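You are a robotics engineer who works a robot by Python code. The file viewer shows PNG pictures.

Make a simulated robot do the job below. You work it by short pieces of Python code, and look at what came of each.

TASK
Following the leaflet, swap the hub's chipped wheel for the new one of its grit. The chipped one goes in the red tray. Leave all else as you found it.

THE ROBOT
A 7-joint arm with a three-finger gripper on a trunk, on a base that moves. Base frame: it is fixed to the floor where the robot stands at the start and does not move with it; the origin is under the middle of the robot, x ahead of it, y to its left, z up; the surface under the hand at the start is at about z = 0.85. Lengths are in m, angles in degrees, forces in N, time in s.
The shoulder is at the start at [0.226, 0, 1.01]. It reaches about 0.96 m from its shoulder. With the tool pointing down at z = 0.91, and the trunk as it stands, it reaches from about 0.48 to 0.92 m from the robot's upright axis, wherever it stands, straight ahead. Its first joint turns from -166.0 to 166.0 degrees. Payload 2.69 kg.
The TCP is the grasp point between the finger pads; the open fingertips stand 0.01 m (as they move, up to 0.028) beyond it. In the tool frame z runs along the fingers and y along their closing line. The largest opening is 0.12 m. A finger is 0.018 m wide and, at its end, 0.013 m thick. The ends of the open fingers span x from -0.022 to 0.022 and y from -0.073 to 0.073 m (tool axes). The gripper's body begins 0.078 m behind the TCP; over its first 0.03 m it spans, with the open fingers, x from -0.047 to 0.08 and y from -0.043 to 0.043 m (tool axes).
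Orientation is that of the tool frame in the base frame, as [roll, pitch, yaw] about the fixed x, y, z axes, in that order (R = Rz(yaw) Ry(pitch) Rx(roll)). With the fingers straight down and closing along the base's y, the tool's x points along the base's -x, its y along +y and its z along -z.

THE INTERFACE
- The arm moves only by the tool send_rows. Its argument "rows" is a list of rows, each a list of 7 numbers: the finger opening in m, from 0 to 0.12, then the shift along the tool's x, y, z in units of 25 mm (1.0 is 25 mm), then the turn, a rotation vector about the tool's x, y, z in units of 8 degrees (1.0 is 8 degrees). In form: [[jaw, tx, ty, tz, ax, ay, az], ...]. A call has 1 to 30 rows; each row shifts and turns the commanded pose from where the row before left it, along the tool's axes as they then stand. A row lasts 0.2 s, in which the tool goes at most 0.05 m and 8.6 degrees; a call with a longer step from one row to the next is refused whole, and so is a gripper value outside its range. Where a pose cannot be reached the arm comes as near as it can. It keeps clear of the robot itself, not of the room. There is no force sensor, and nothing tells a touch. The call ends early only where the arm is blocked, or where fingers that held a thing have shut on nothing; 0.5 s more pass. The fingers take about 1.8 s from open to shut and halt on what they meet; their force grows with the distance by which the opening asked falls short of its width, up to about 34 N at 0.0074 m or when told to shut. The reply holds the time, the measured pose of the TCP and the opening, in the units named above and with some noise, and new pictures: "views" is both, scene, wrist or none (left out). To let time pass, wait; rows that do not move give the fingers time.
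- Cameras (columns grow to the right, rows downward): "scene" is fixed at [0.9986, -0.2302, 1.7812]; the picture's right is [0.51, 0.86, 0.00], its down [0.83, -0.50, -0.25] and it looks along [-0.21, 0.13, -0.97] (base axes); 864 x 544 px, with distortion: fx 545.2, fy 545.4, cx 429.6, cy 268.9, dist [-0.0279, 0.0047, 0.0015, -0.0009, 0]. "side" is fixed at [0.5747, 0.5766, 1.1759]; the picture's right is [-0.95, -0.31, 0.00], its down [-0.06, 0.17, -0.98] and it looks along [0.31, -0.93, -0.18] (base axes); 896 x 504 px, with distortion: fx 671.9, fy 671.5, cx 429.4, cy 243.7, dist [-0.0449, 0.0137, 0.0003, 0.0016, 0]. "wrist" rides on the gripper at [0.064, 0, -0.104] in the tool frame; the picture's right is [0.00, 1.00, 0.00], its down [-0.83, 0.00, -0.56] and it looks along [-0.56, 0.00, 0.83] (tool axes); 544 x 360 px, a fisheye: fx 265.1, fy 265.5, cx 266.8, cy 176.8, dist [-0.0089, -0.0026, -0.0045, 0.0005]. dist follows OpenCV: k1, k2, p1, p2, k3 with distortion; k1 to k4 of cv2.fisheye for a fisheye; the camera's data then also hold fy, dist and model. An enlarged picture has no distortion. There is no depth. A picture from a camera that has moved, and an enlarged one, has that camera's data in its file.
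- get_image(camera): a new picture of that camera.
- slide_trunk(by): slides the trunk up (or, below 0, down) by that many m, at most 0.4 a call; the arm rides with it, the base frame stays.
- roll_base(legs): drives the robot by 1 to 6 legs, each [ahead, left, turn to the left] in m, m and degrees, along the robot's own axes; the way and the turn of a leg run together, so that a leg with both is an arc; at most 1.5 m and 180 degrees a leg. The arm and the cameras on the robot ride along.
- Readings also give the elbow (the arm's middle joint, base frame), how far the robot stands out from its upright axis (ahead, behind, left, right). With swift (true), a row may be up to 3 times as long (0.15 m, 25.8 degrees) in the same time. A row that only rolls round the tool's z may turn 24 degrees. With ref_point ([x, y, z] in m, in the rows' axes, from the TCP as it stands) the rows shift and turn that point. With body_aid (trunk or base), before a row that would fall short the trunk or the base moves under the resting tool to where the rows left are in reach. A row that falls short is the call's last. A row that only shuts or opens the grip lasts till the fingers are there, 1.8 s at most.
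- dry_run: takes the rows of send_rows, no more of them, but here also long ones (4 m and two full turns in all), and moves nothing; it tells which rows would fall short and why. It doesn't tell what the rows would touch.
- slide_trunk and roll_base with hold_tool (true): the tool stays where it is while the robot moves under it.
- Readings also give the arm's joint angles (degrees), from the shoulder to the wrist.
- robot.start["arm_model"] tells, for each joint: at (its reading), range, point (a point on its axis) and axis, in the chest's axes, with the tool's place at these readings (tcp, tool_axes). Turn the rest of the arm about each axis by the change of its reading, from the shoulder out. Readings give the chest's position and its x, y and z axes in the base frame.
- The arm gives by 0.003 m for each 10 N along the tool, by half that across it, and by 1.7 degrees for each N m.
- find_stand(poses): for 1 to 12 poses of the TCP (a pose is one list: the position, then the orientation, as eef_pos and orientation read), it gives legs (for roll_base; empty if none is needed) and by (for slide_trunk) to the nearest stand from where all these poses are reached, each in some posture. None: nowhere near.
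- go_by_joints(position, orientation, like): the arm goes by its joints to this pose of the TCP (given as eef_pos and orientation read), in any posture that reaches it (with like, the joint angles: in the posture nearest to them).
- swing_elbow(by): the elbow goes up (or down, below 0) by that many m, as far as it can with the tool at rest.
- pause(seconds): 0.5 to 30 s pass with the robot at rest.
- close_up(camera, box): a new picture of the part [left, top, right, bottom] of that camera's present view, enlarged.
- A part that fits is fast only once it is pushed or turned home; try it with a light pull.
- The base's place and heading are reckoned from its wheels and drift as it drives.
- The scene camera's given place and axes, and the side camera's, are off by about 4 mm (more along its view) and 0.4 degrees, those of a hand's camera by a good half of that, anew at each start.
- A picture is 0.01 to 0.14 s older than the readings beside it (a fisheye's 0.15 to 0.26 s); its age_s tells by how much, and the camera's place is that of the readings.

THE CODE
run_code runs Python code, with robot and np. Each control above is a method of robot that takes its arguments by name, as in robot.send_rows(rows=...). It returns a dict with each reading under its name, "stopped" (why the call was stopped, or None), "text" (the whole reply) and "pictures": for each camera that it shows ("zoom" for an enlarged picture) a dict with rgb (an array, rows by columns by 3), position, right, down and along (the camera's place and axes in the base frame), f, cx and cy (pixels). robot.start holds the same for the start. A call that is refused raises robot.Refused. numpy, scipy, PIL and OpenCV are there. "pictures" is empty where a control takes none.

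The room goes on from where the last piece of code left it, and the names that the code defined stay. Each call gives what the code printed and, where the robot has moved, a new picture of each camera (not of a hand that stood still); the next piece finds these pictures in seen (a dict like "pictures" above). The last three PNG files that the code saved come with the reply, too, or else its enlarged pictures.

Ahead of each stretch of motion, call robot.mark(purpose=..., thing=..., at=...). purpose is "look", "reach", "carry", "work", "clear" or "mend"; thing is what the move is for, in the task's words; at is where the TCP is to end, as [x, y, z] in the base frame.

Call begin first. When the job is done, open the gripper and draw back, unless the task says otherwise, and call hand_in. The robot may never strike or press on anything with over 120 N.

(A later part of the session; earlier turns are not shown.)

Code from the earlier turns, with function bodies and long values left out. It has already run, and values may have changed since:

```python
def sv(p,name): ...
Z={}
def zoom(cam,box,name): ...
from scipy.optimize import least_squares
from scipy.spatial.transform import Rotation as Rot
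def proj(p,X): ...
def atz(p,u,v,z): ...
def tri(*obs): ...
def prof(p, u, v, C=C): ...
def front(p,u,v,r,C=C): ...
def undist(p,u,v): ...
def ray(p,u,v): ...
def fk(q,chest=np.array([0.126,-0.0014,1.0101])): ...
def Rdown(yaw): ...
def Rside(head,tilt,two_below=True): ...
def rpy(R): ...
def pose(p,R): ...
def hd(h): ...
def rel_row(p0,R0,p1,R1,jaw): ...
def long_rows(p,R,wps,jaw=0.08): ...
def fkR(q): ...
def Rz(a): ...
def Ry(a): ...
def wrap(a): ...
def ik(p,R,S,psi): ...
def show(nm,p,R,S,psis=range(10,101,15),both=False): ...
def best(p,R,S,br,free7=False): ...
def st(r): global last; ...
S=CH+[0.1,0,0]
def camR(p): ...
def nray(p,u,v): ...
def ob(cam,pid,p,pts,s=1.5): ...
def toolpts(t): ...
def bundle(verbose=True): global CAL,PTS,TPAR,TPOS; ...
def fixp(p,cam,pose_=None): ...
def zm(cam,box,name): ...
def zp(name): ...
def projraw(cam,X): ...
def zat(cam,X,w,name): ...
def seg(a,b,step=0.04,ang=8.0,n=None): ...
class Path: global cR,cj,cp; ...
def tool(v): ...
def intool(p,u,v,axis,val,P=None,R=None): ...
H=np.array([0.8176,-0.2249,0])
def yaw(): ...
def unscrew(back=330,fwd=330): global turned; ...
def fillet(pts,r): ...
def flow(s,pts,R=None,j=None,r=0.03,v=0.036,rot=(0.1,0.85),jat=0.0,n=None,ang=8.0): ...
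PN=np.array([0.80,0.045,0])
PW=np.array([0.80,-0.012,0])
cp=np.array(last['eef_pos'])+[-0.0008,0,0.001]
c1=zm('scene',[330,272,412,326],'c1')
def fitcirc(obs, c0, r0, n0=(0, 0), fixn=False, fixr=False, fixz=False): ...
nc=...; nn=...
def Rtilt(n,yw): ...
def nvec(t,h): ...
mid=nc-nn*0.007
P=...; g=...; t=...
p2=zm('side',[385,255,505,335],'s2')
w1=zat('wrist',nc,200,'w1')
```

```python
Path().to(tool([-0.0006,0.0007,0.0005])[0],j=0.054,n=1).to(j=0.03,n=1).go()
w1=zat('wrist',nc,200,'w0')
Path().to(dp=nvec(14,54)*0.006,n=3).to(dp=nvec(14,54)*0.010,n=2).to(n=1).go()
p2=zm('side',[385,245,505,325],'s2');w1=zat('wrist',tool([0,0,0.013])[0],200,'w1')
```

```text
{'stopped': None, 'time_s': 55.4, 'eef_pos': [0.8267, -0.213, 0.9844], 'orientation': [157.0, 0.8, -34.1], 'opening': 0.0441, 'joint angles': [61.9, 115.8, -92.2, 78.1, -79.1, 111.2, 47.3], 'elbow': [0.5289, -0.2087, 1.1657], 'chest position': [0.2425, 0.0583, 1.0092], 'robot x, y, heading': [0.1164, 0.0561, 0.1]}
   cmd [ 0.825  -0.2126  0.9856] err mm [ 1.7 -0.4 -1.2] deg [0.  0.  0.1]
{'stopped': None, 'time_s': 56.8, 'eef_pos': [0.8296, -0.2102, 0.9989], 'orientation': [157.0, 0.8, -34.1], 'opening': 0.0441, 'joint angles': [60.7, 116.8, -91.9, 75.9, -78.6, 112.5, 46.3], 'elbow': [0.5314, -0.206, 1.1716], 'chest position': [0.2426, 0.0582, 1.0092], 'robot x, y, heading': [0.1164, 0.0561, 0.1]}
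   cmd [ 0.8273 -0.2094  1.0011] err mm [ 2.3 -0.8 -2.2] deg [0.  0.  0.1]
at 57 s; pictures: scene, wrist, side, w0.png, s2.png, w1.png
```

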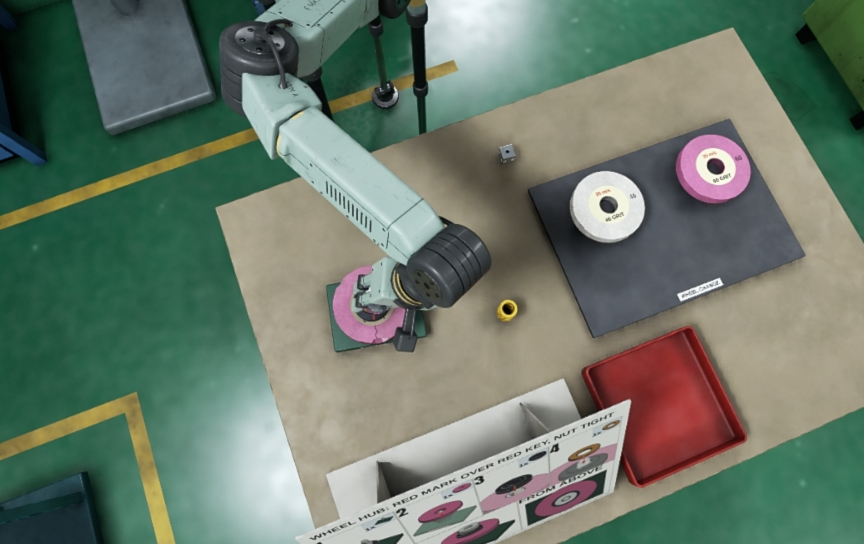

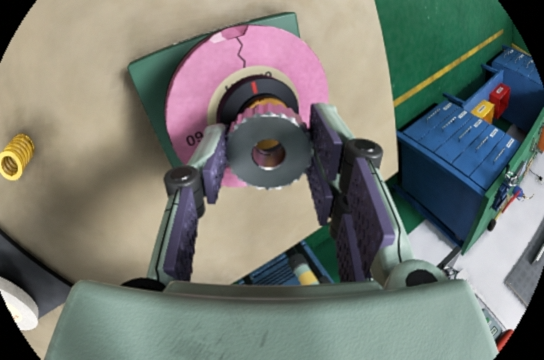

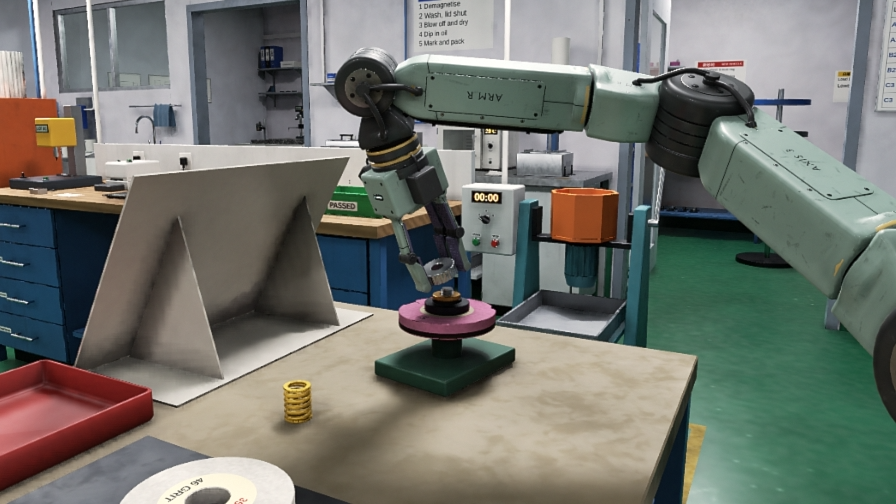

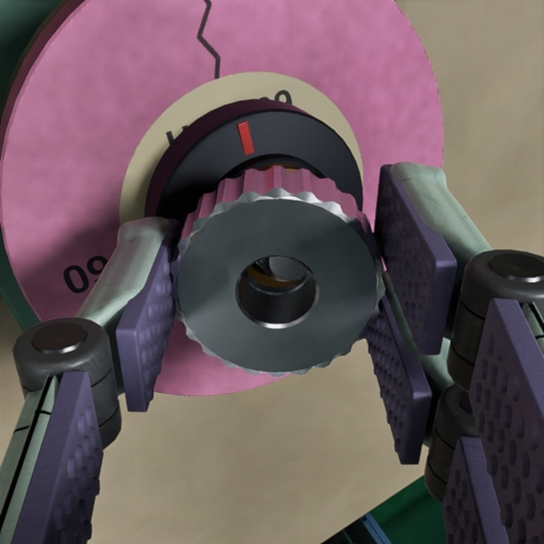

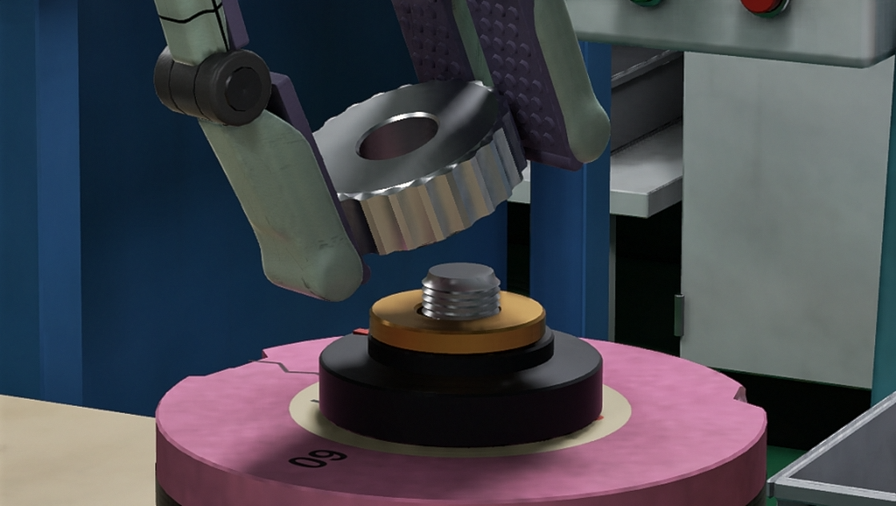

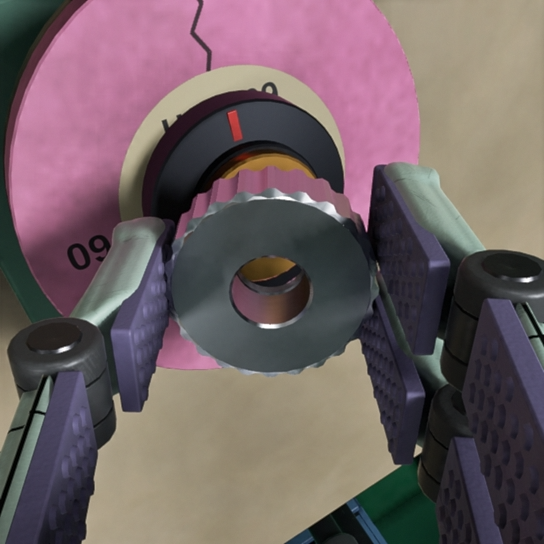

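```python
robot.mark(purpose='carry',thing='nut',at=[0.80,0.045,0.88])
P=Path().flow([cp+[0,0.02,0.016],PN+[0,0,0.96],PN+[0,0,0.884]],R=Rdown(107),r=[0.02,0.06],rot=(0.05,0.75)).to(PN+[0,0,0.8808],n=2).to(n=1)
if P.dry(): P.go()
p=zat('side',PN+[0,0,0.865],200,'s1');p2=zm('side',[390,268,505,345],'s2');c1=zm('scene',[330,272,412,326],'c1')
```

```text
17 rows: every row is in reach
{'stopped': None, 'time_s': 60.3, 'eef_pos': [0.8023, 0.0436, 0.8785], 'orientation': [179.9, 0.0, -72.9], 'opening': 0.0441, 'joint angles': [58.6, 105.3, -85.1, 109.8, -73.8, 89.4, 124.9], 'elbow': [0.556, -0.2205, 1.1084], 'chest position': [0.2427, 0.0583, 1.0097], 'robot x, y, heading': [0.1164, 0.0561, 0.1]}
   cmd [0.8    0.045  0.8808] err mm [ 2.3 -1.4 -2.3] deg [-0.   0.1  0.1]
at 60 s; pictures: scene, wrist, side, s1.png, s2.png, c1.png
```

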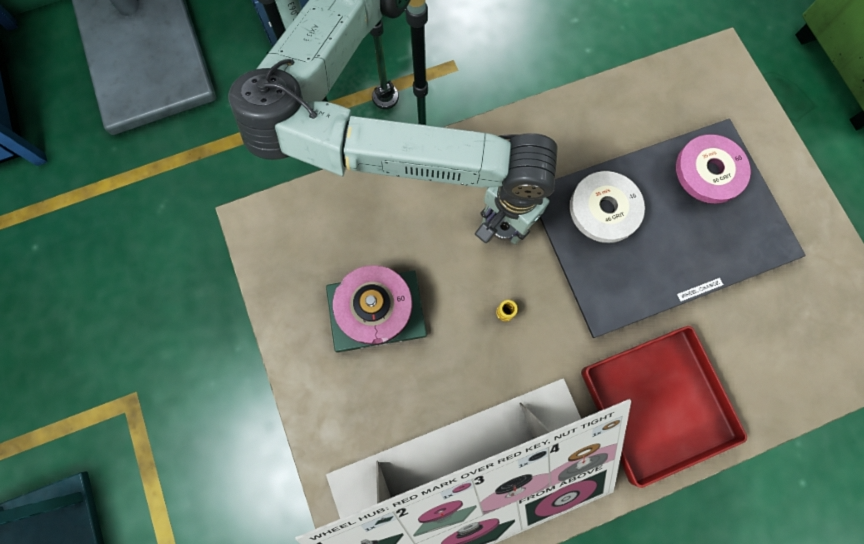

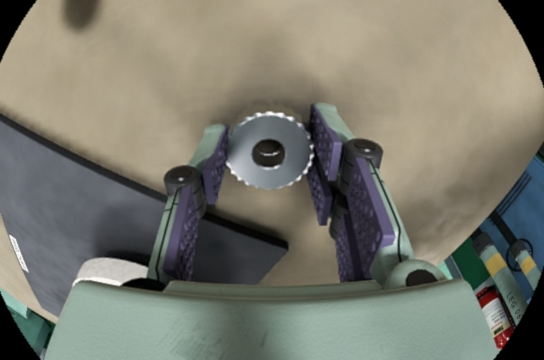

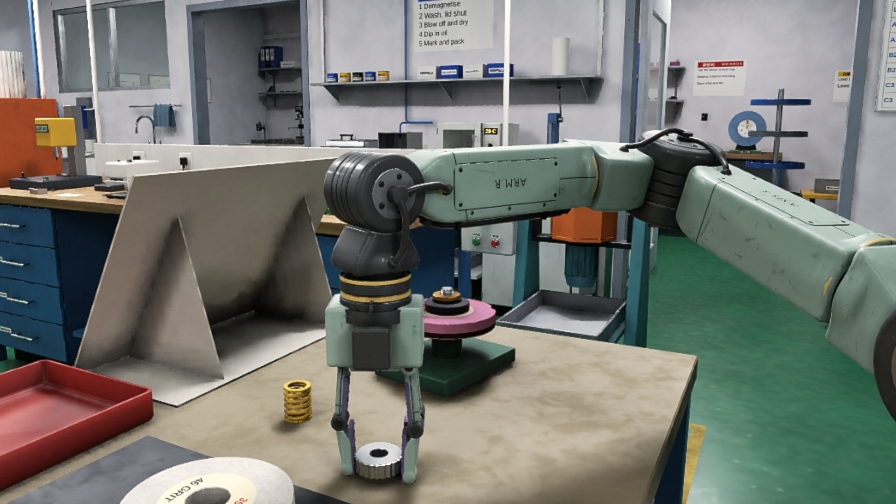

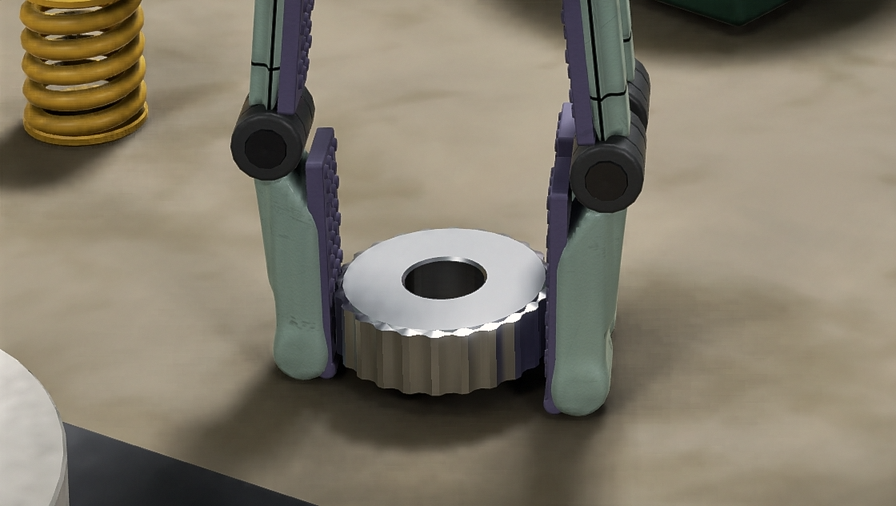

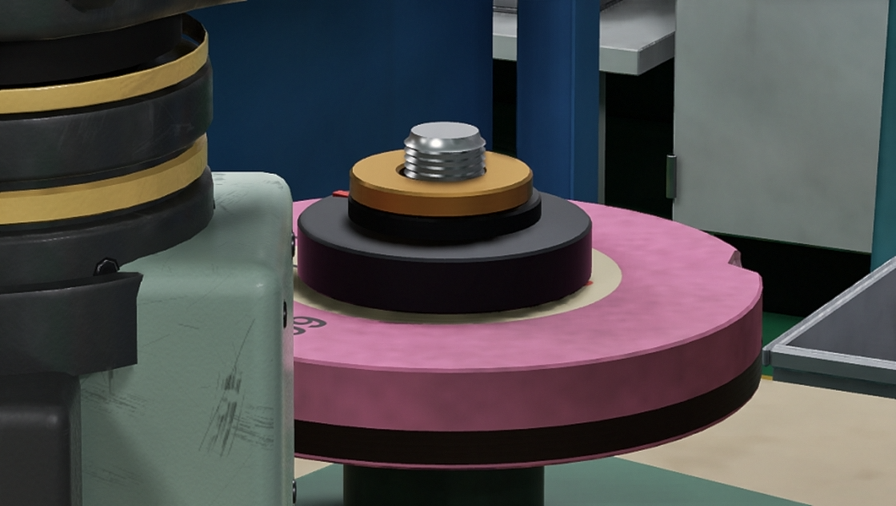

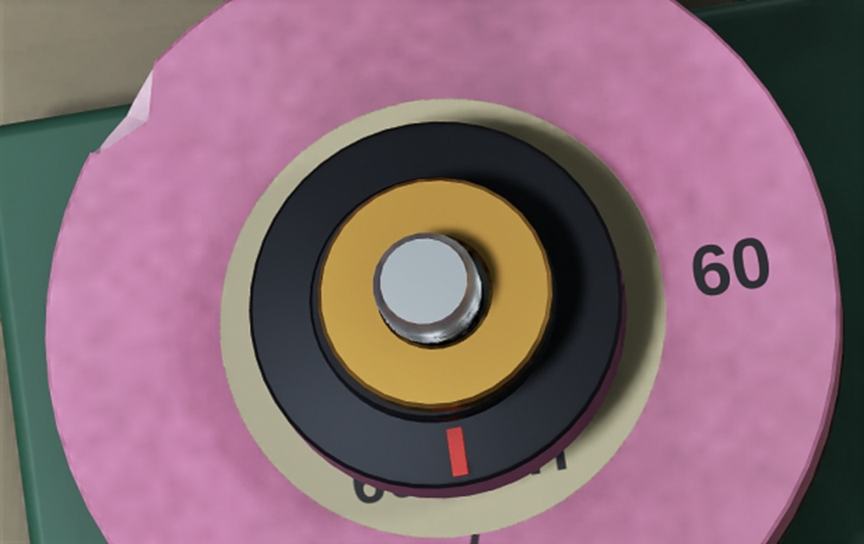

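```python
c2=zat('scene',PN+[0,0,0.867],110,'c2');w1=zat('wrist',tool([0,0,0.013])[0],200,'w1')
print('pred nut',proj(p,tool([0,0,0.0125])),proj(c2,tool([0,0,0.0125])))
print('spindle top',tri((p2,445,130),(c1,423.5,280.5)))
wc,_,_=fitcirc([(c1,0,[(321,290),(549,292),(435,181),(436,404)]),(p2,0,[(352,173),(531,173),(441,196),(390,154.5),(490,153.5)])],np.array([0.818,-0.225,0.9505]),np.array([0.0175]),fixn=True)
fc,_,_=fitcirc([(c1,0,[(252,302),(620,305),(436,123),(437,485)]),(p2,0,[(300,223),(590,223),(446,259)])],np.array([0.818,-0.225,0.9415]),np.array([0.028]),fixn=True)
Cc=np.array([0.8176,-0.2251])
for nm,v,r in [('wash top',196,.018),('wash bot',215,.018),('boss bot',241,.019),('fl top',259,.028),('fl bot',313,.029),('wh top',369,.0615),('wh bot',468,.0625)]: print(nm,front(p2,446,v,r,Cc))
```

```text
pred nut [[453.5162 275.2043]] [[437.2437 275.0363]]
spindle top (array([ 0.8176, -0.225 ,  0.9589]), [5.177531988513656e-05, 5.1775319885246247e-05])
c [ 0.8181 -0.2244  0.9505] n [0. 0. 1.] tilt 0.0 dir 67 r [0.0174] rms 0.35
c [ 0.8176 -0.225   0.9409] n [0. 0. 1.] tilt 0.0 dir 68 r [0.0285] rms 0.08
wash top 0.9504
wash bot 0.9467
boss bot 0.9418
fl top 0.9408
fl bot 0.9305
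wh top 0.9295
wh bot 0.9109
at 60 s; pictures: c2.png, w1.png
```

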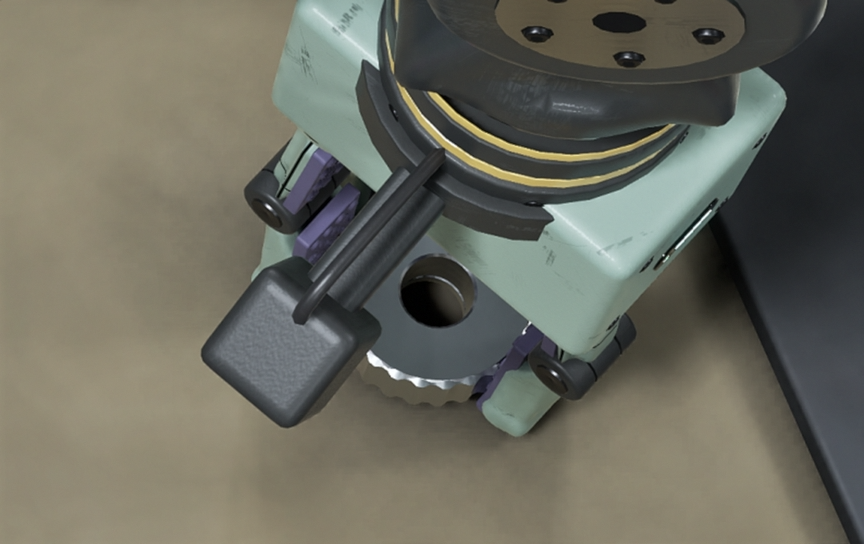

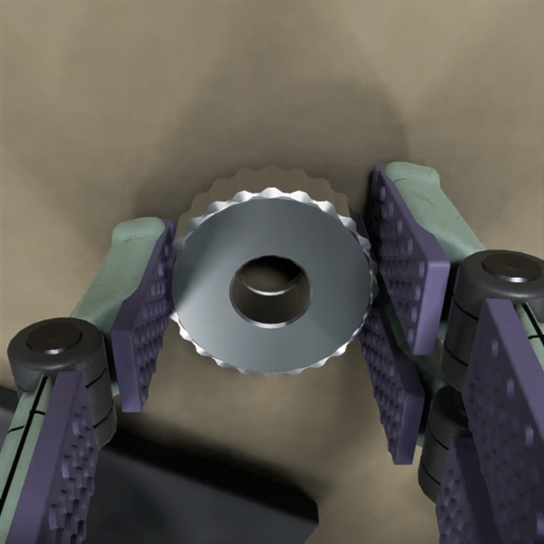

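```python
X,e=tri((p,444.5,277.5),(c2,439,290.5));print(X,e,X-cp)
c_,n_,r_=fitcirc([(zp('w1'),0,[(229.5,292),(312.5,292),(271,255),(271,329)]),(zp('w1'),1,[(173,287),(369,287),(271,198),(271,373)])],tool([0,0,0.0125])[0],np.array([0.009,0.0212]),fixr=True)
print(c_-cp)
_=fitcirc([(fixp(Z['nuttop'],'scene'),0,[(357,269),(476,269),(416.5,209.5),(416.5,328)]),(fixp(Z['nuttop'],'scene'),1,[(277,269),(556,269),(416.5,131),(416.5,408)])],PTS['nut'],np.array([0.009,0.0212]),fixn=True,fixz=True)
```

```text
[0.8028 0.0438 0.8667] [0.00018833135929831365, 0.00018833135929845643] [ 0.0028 -0.0012 -0.0141]
c [0.7997 0.0459 0.8685] n [ 0.0069 -0.0266  0.9996] tilt 1.6 dir -75 r [0.009  0.0212] rms 0.15
[-0.0003  0.0009 -0.0123]
c [ 0.8176 -0.2251  0.9688] n [ 0. -0.  1.] tilt 0.0 dir -59 r [0.009 0.021] rms 0.44
at 60 s; pictures: none, as the robot has not moved
```

```python
Pact=X-(c_-cp)
print('tips',intool(p,328,378,0,-0.008,P=Pact),intool(p,551,414,0,-0.021,P=Pact),intool(p,301,379,0,-0.008,P=Pact),intool(p,580,415,0,-0.021,P=Pact))
print('knuckle',intool(p,265,147,0,-0.011,P=Pact),intool(p,231,147,0,-0.010,P=Pact),intool(p,607,180,0,-0.024,P=Pact),intool(p,645,175,0,-0.023,P=Pact),'pad top',intool(p,316,165,0,-0.009,P=Pact))
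cp=cp+np.array([0.002,-0.0014,-0.0012])
robot.mark(purpose='clear',thing='nut',at=[0.802,0.044,0.92])
Path().to(j=0.056,n=1).go()
robot.mark(purpose='reach',thing='washer',at=[0.818,-0.2245,0.975])
W0=np.array([0.8181,-0.2244,0])
P=Path().flow([cp+[0,0,0.07],W0+[0,0.02,1.025],W0+[0,0,1.02],W0+[0,0,0.984]],r=[0.04,0.03,0.02]).to(n=1)
if P.dry(): P.go()
p=zat('side',PN+[0,0,0.865],200,'s1');p2=zm('side',[390,258,505,335],'s2');w1=zat('wrist',H+[0,0,0.95],180,'w1')
print(proj(w1,[0.8176,-0.225,0.9589]),proj(p2,tool([[-0.008,-0.030,0.0275],[-0.021,0.030,0.0275]])))
```

```text
tips [-0.008  -0.0236  0.0313] [-0.021   0.0235  0.0314] [-0.008  -0.0293  0.0316] [-0.021   0.0294  0.0315]
knuckle [-0.011  -0.035  -0.0213] [-0.01   -0.0421 -0.0208] [-0.024   0.0352 -0.0212] [-0.023   0.0428 -0.0218] pad top [-0.009  -0.0249 -0.0165]
{'stopped': None, 'time_s': 61.1, 'eef_pos': [0.8023, 0.0438, 0.8786], 'orientation': [179.9, 0.1, -72.9], 'opening': 0.0556, 'joint angles': [58.6, 105.4, -85.1, 109.8, -73.8, 89.3, 124.9], 'elbow': [0.556, -0.2205, 1.1084], 'chest position': [0.2425, 0.0583, 1.0097], 'robot x, y, heading': [0.1164, 0.0561, 0.1]}
   cmd [0.802  0.0436 0.8796] err mm [ 0.3  0.2 -1. ] deg [0.1 0.1 0.1]
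16 rows: every row is in reach
{'stopped': None, 'time_s': 64.4, 'eef_pos': [0.8182, -0.2246, 0.9833], 'orientation': [179.9, 0.1, -72.9], 'opening': 0.0556, 'joint angles': [73.9, 107.5, -78.3, 81.2, -74.0, 103.8, 84.2], 'elbow': [0.473, -0.2568, 1.1227], 'chest position': [0.2432, 0.059, 1.0095], 'robot x, y, heading': [0.1164, 0.0561, 0.1]}
   cmd [ 0.8181 -0.2244  0.984 ] err mm [ 0.1 -0.2 -0.7] deg [0.1 0.1 0.1]
[[273.385  313.9298]] [[286.5947 217.5202]
 [599.2936 236.2518]]
at 64 s; pictures: scene, wrist, side, s1.png, s2.png, w1.png
```

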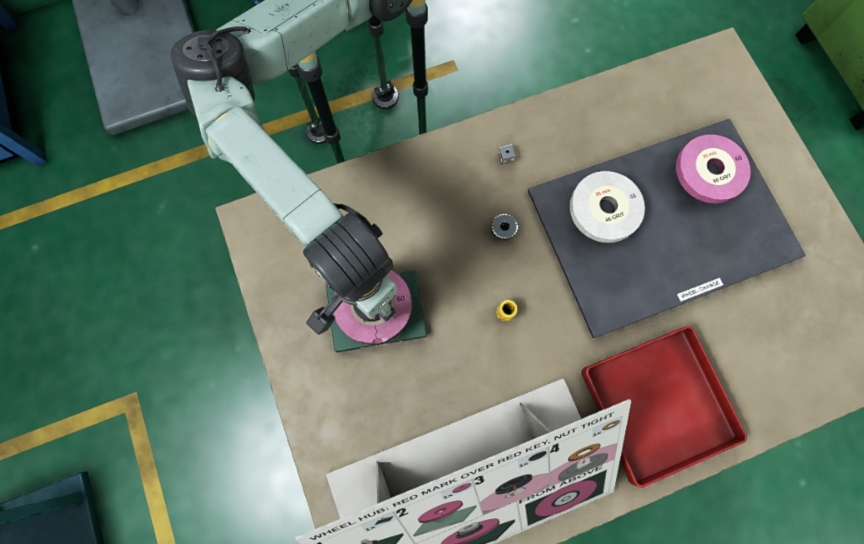

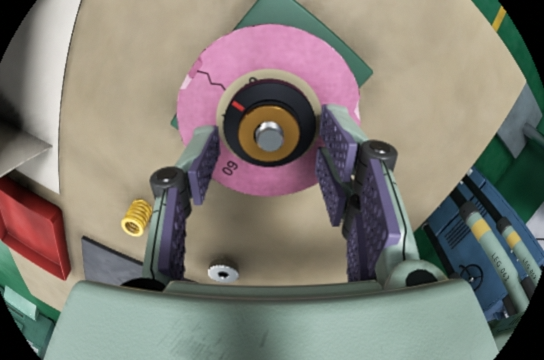

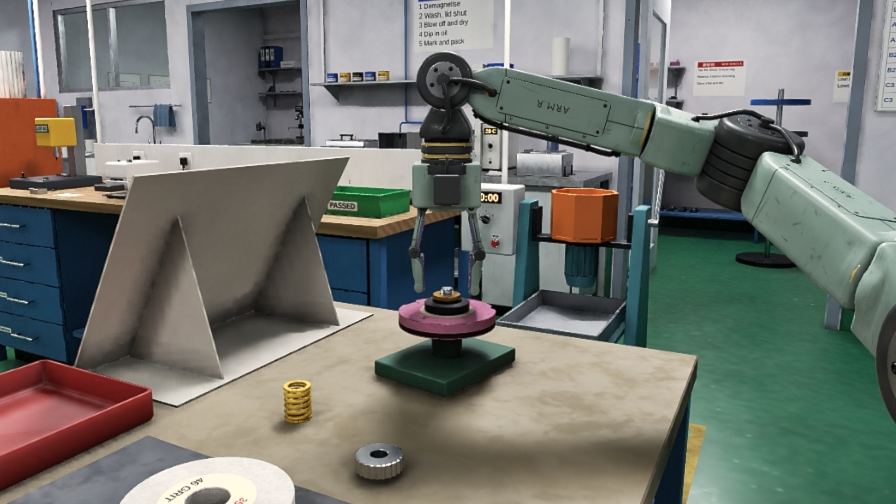

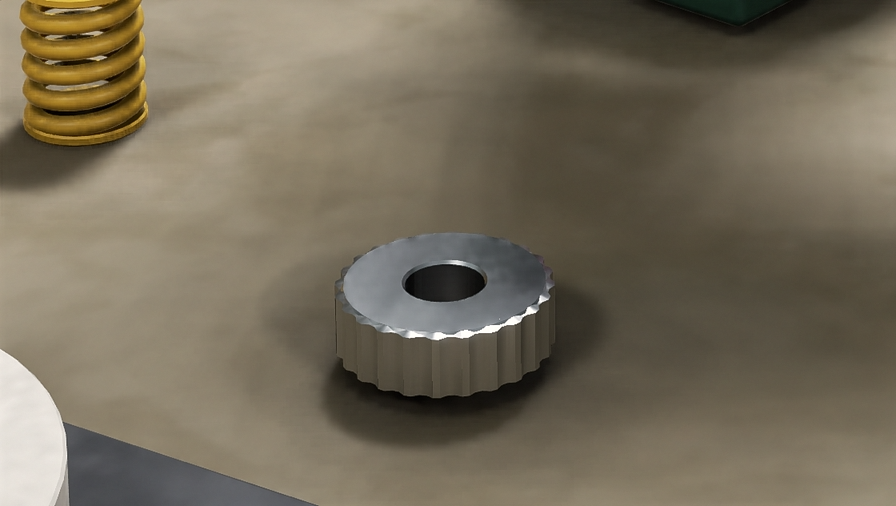

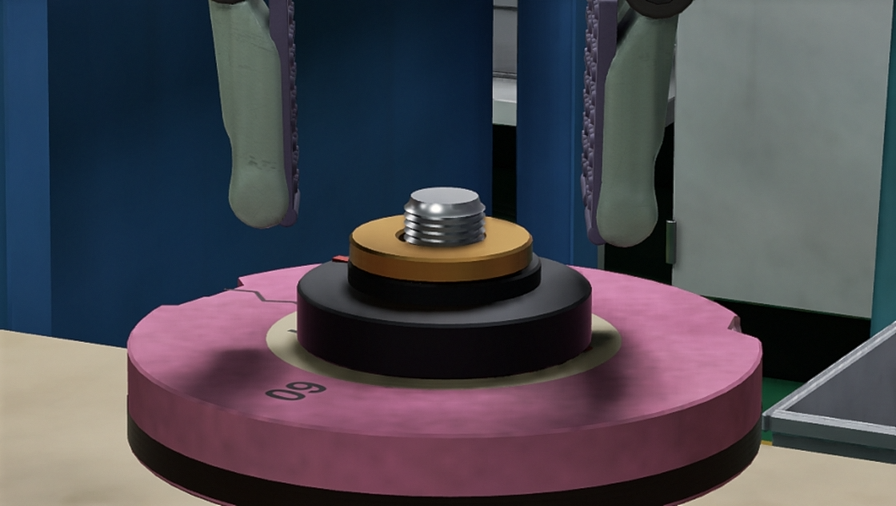

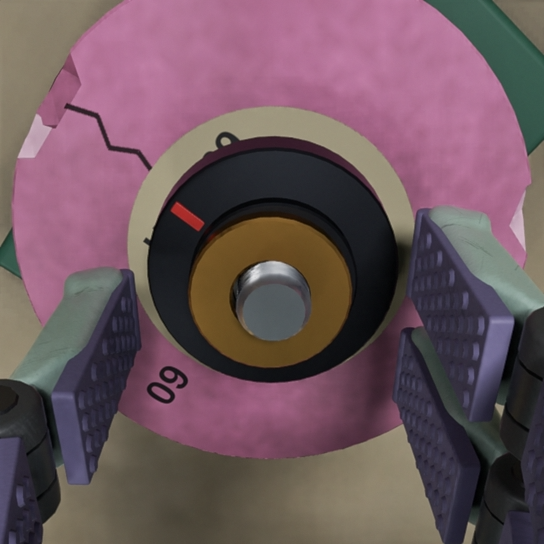

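```python
Path().to(W0+[0,0,0.9766],j=0.046,n=2).to(n=1).to(j=0.026,n=1).go()
p2=zm('side',[390,258,505,335],'s2');w1=zat('wrist',H+[0,0,0.95],180,'w1')
```

```text
{'stopped': None, 'time_s': 66.0, 'eef_pos': [0.8176, -0.2235, 0.9766], 'orientation': [179.8, 0.1, -72.9], 'opening': 0.0349, 'joint angles': [74.1, 107.0, -78.7, 82.1, -74.3, 103.2, 84.6], 'elbow': [0.4715, -0.2603, 1.1202], 'chest position': [0.2432, 0.059, 1.0095], 'robot x, y, heading': [0.1164, 0.0561, 0.1]}
   cmd [ 0.8181 -0.2244  0.9766] err mm [-0.5  0.9  0. ] deg [0.  0.2 0.1]
at 66 s; pictures: scene, wrist, side, s2.png, w1.png
```

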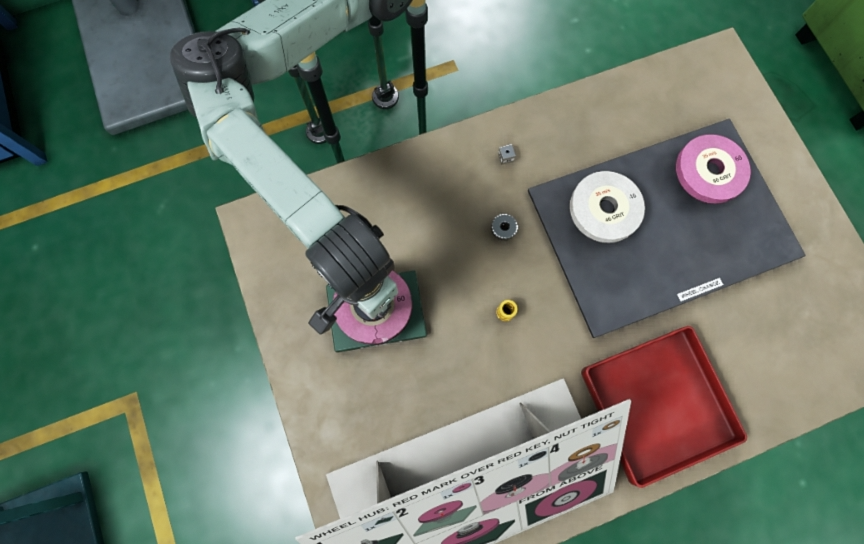

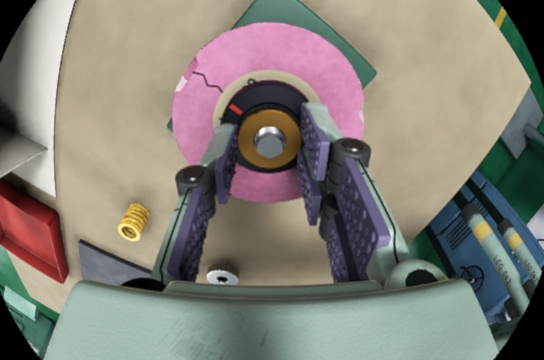

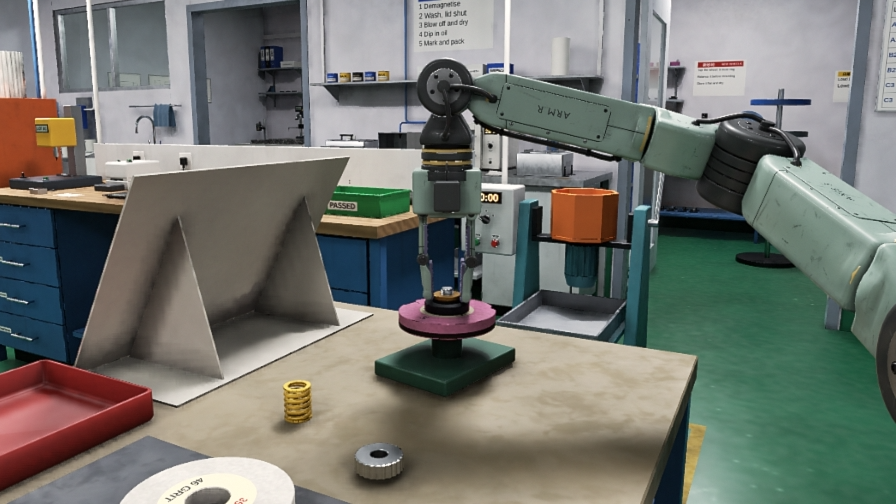

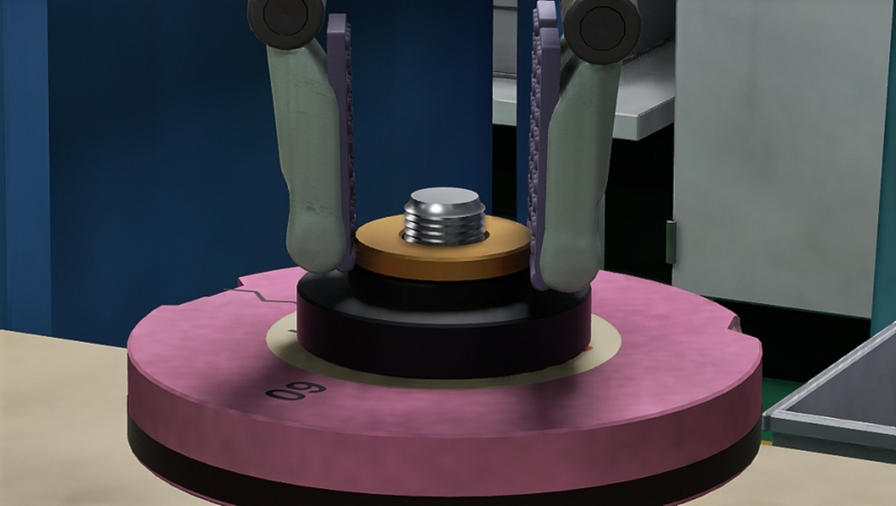

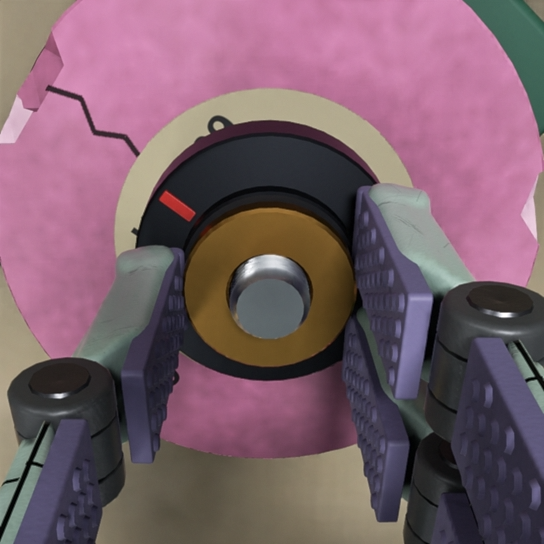

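```python
robot.mark(purpose='carry',thing='washer',at=[0.80,-0.012,0.878])
Path().to(H+[0.0002,0.0002,0.980],n=2).to(dp=[0,0,0.016],n=4).to(n=1).go()
p2=zm('side',[390,258,505,335],'s2');w1=zm('wrist',[179,46,359,226],'w_washer_held')
```

```text
{'stopped': None, 'time_s': 67.5, 'eef_pos': [0.8173, -0.2237, 0.9952], 'orientation': [179.8, 0.1, -72.9], 'opening': 0.0349, 'joint angles': [73.6, 108.4, -77.7, 80.4, -73.2, 104.8, 84.0], 'elbow': [0.4718, -0.2574, 1.1286], 'chest position': [0.2432, 0.059, 1.0095], 'robot x, y, heading': [0.1164, 0.0561, 0.1]}
   cmd [ 0.8178 -0.2247  0.996 ] err mm [-0.5  1.  -0.8] deg [0.  0.2 0.1]
at 68 s; pictures: scene, wrist, side, s2.png, w_washer_held.png
```

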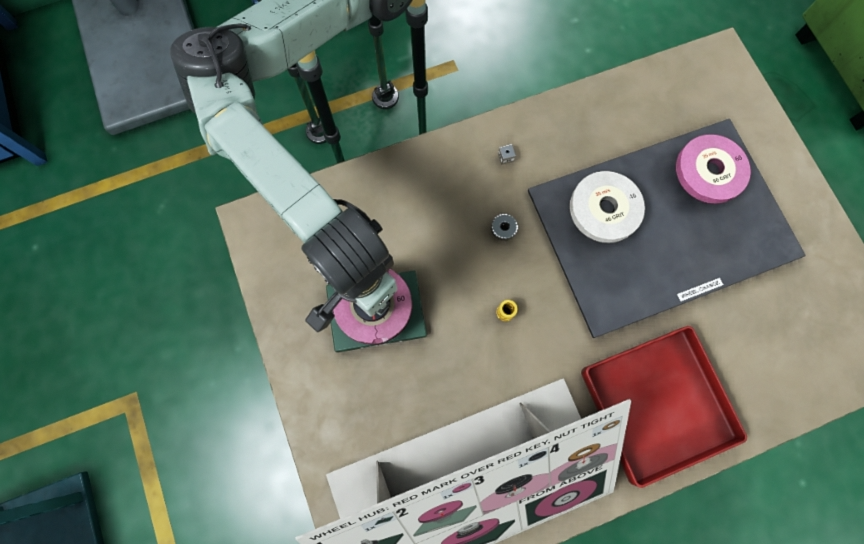

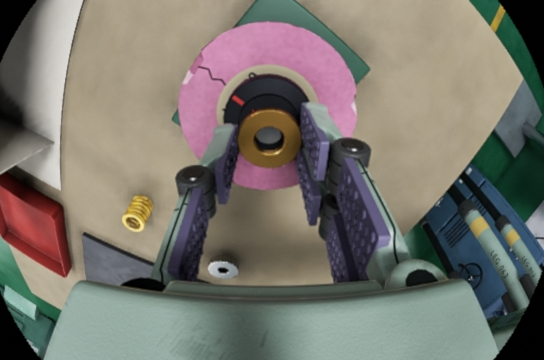

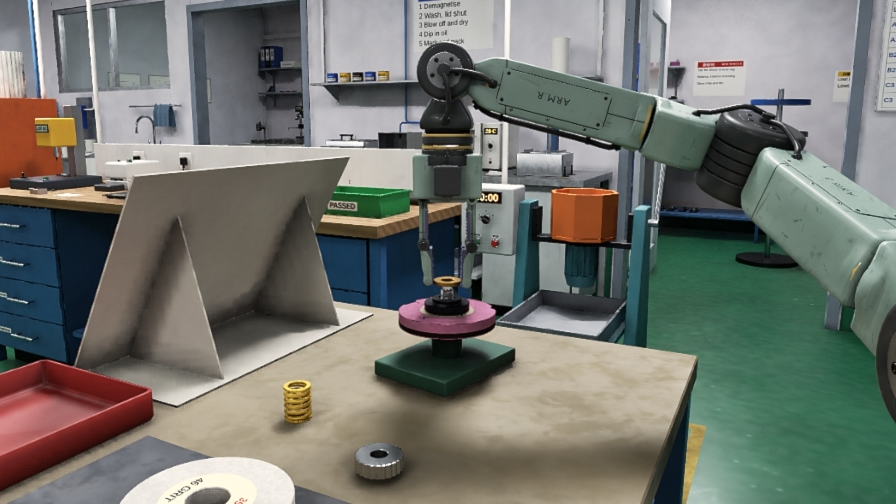

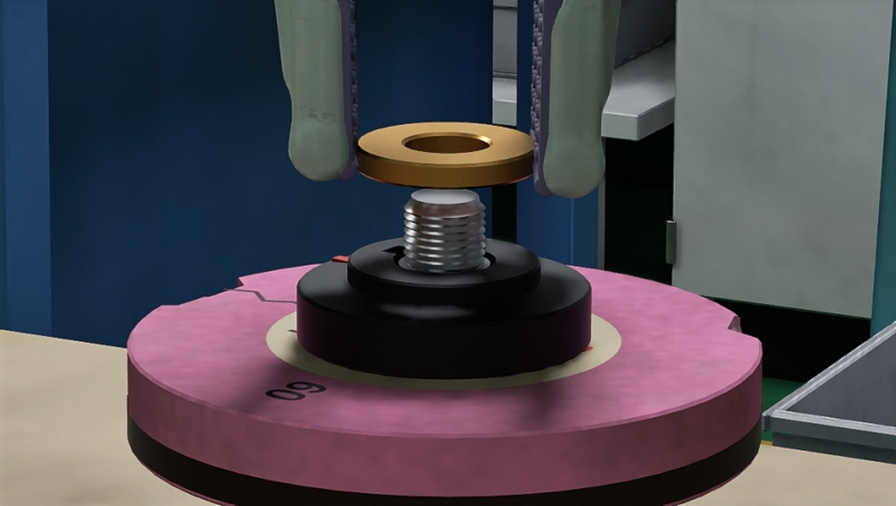

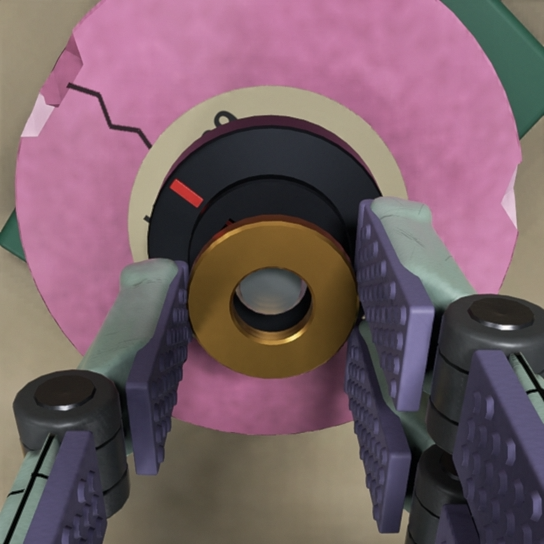

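```python
P=Path().flow([cp+[0,0.02,0.012],PW+[0,-0.03,0.975],PW+[0,0,0.93],PW+[0,0,0.882]],r=[0.02,0.06,0.03]).to(PW+[0,0,0.878],n=2).to(n=1)
if P.dry(): P.go()
p=zat('side',PW+[0,0,0.855],200,'s0')
robot.mark(purpose='clear',thing='washer',at=[0.80,-0.012,0.92])
Path().to(j=0.05,n=1).go()
robot.mark(purpose='reach',thing='flange',at=[0.8176,-0.225,0.961])
P=Path().flow([cp+[0,0,0.07],H+[0,0.04,1.015],H+[0,0,1.012],H+[0,0,0.963]],r=[0.04,0.03,0.02],j=0.072).to(H+[0,0,0.9612],n=1).to(n=2)
if P.dry(): P.go()
p=zat('side',PW+[0,0,0.855],200,'s1');p2=zm('side',[390,258,505,335],'s2');w1=zm('wrist',[169,46,369,246],'w1')
print(proj(w1,[0.8176,-0.225,0.9589]))
```

```text
15 rows: every row is in reach
{'stopped': None, 'time_s': 70.6, 'eef_pos': [0.8, -0.0126, 0.8787], 'orientation': [179.9, 0.0, -72.9], 'opening': 0.0349, 'joint angles': [65.1, 103.8, -84.2, 109.2, -74.9, 90.9, 118.0], 'elbow': [0.5207, -0.2395, 1.0993], 'chest position': [0.2433, 0.0586, 1.0106], 'robot x, y, heading': [0.1164, 0.0561, 0.0]}
   cmd [ 0.8   -0.012  0.878] err mm [ 0.  -0.6  0.7] deg [-0.   0.1  0.1]
{'stopped': None, 'time_s': 71.4, 'eef_pos': [0.8001, -0.0119, 0.8777], 'orientation': [179.9, 0.0, -72.9], 'opening': 0.0493, 'joint angles': [65.2, 103.8, -84.2, 109.3, -75.0, 90.8, 118.1], 'elbow': [0.5236, -0.2415, 1.0998], 'chest position': [0.2432, 0.0587, 1.0105], 'robot x, y, heading': [0.1164, 0.0561, 0.1]}
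   cmd [ 0.8   -0.012  0.878] err mm [ 0.1  0.1 -0.3] deg [-0.   0.1  0.1]
17 rows: every row is in reach
{'stopped': None, 'time_s': 74.9, 'eef_pos': [0.8177, -0.2237, 0.9584], 'orientation': [179.9, 0.0, -72.9], 'opening': 0.0714, 'joint angles': [74.7, 105.7, -79.6, 83.9, -75.1, 101.7, 85.3], 'elbow': [0.4669, -0.264, 1.1153], 'chest position': [0.2432, 0.0588, 1.0088], 'robot x, y, heading': [0.1164, 0.0561, 0.1]}
   cmd [ 0.8176 -0.2249  0.9612] err mm [ 0.1  1.2 -2.8] deg [-0.   0.1  0.1]
[[271.5432 330.3423]]
at 75 s; pictures: scene, wrist, side, s1.png, s2.png, w1.png
```

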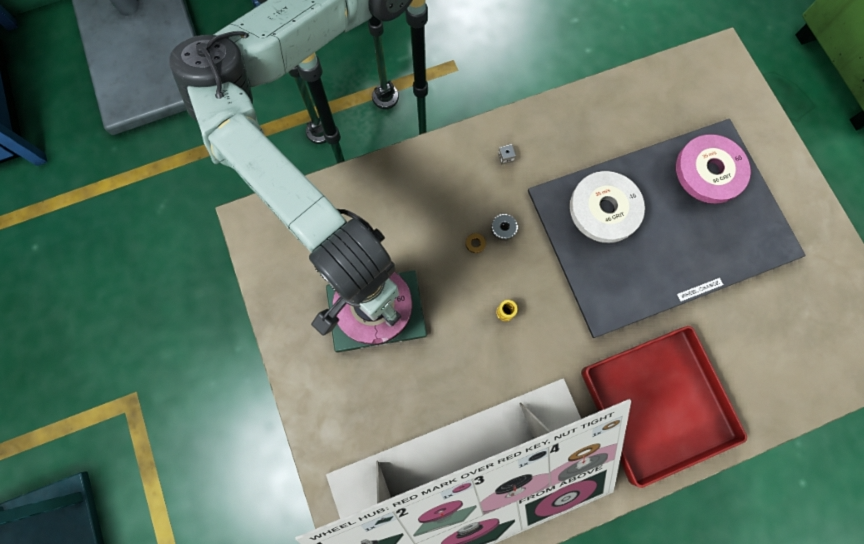

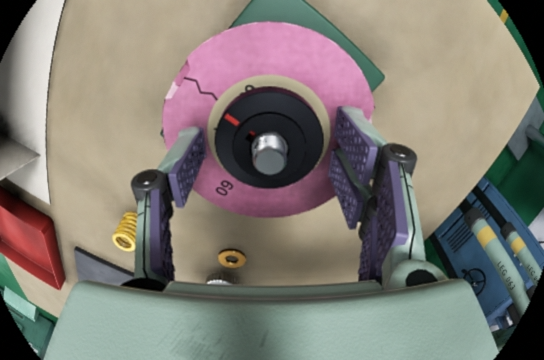

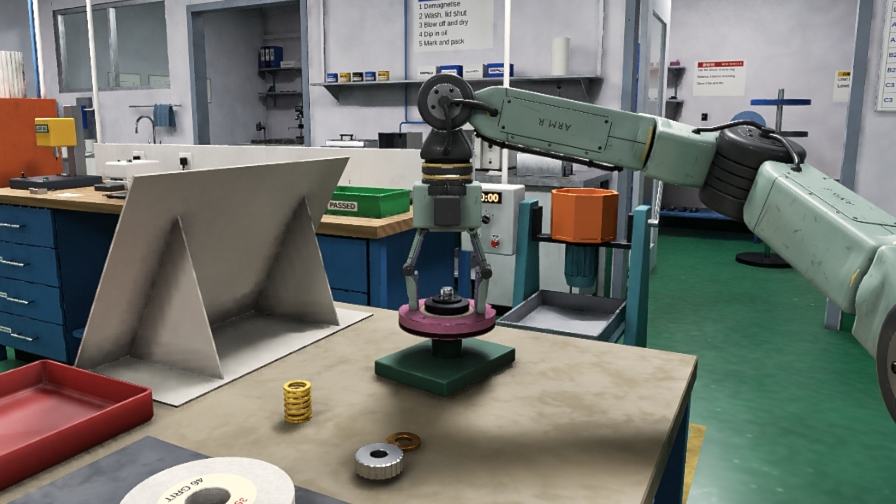

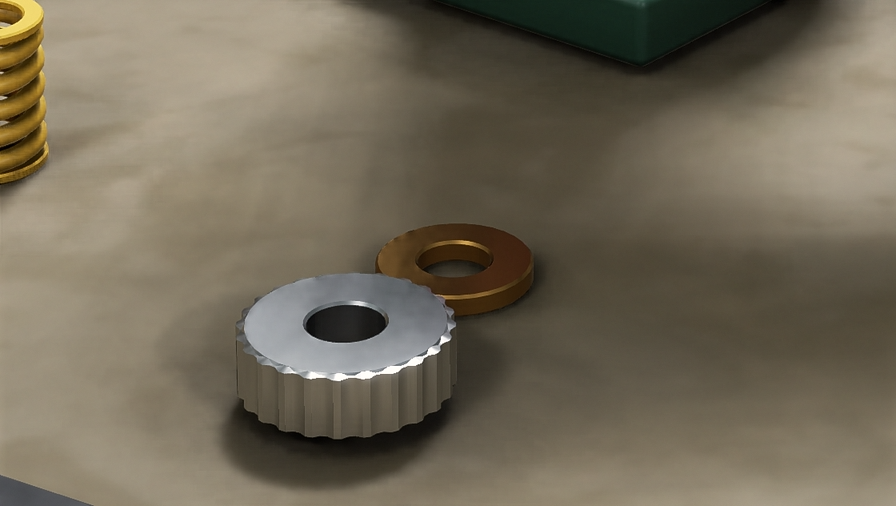

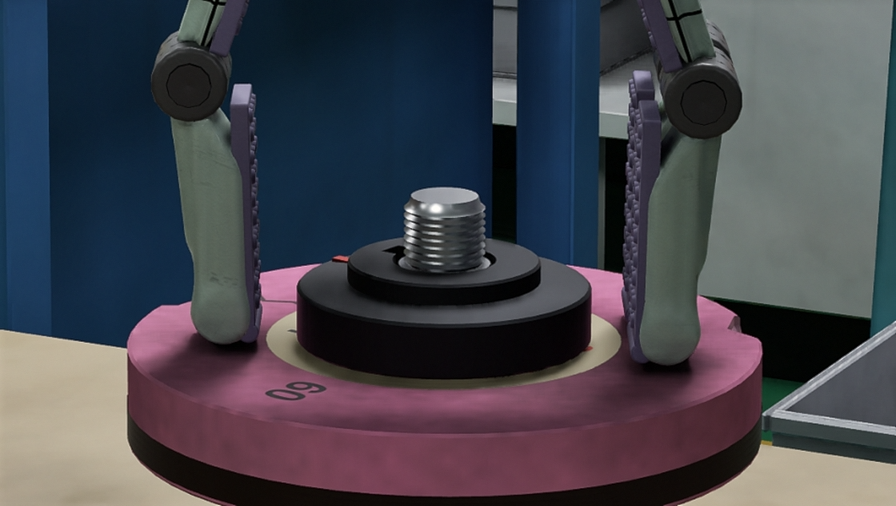

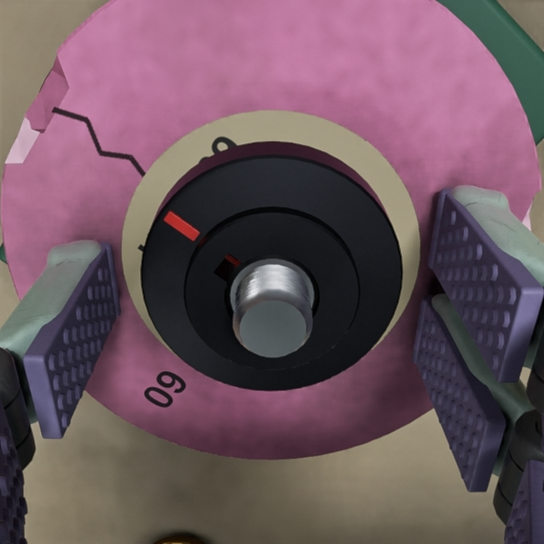

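```python
Path().to(j=0.046,n=1).to(n=1).go()
zm('wrist',[169,46,369,246],'w_flange_seat');zm('side',[390,258,505,335],'s_flange_seat')
robot.mark(purpose='carry',thing='flange',at=[0.80,-0.076,0.879])
r=Path().to(dp=[0,0,0.005],n=2).go()
assert r['eef_pos'][2]>0.962
Path().to(dp=[0,0,0.033],n=6).to(n=1).go()
zm('wrist',[169,46,369,246],'w_flange_up');zm('side',[390,248,505,325],'s_flange_up')
```

```text
{'stopped': None, 'time_s': 76.1, 'eef_pos': [0.8176, -0.2237, 0.9583], 'orientation': [-180.0, 0.0, -72.9], 'opening': 0.0584, 'joint angles': [74.8, 105.7, -79.5, 84.0, -75.1, 101.7, 85.3], 'elbow': [0.4669, -0.264, 1.1153], 'chest position': [0.2432, 0.0587, 1.0088], 'robot x, y, heading': [0.1164, 0.0561, 0.1]}
   cmd [ 0.8176 -0.2249  0.9612] err mm [ 0.   1.2 -2.9] deg [ 0.  -0.   0.1]
{'stopped': None, 'time_s': 76.8, 'eef_pos': [0.8181, -0.2235, 0.9646], 'orientation': [-180.0, 0.1, -72.9], 'opening': 0.0584, 'joint angles': [74.7, 106.1, -79.3, 83.5, -74.8, 102.1, 85.1], 'elbow': [0.4653, -0.263, 1.1133], 'chest position': [0.2434, 0.0588, 1.0088], 'robot x, y, heading': [0.1164, 0.0561, 0.1]}
   cmd [ 0.8176 -0.2249  0.9662] err mm [ 0.5  1.4 -1.6] deg [0.1 0.  0.1]
{'stopped': None, 'time_s': 78.4, 'eef_pos': [0.817, -0.2224, 0.999], 'orientation': [179.9, 0.1, -72.9], 'opening': 0.0584, 'joint angles': [73.6, 108.8, -77.6, 80.2, -72.9, 104.9, 84.0], 'elbow': [0.4741, -0.2562, 1.1321], 'chest position': [0.2433, 0.0588, 1.0088], 'robot x, y, heading': [0.1164, 0.0561, 0.1]}
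   cmd [ 0.8176 -0.2249  0.9992] err mm [-0.6  2.5 -0.2] deg [0.1 0.1 0.1]
at 78 s; pictures: scene, wrist, side, s_flange_seat.png, w_flange_up.png, s_flange_up.png
```

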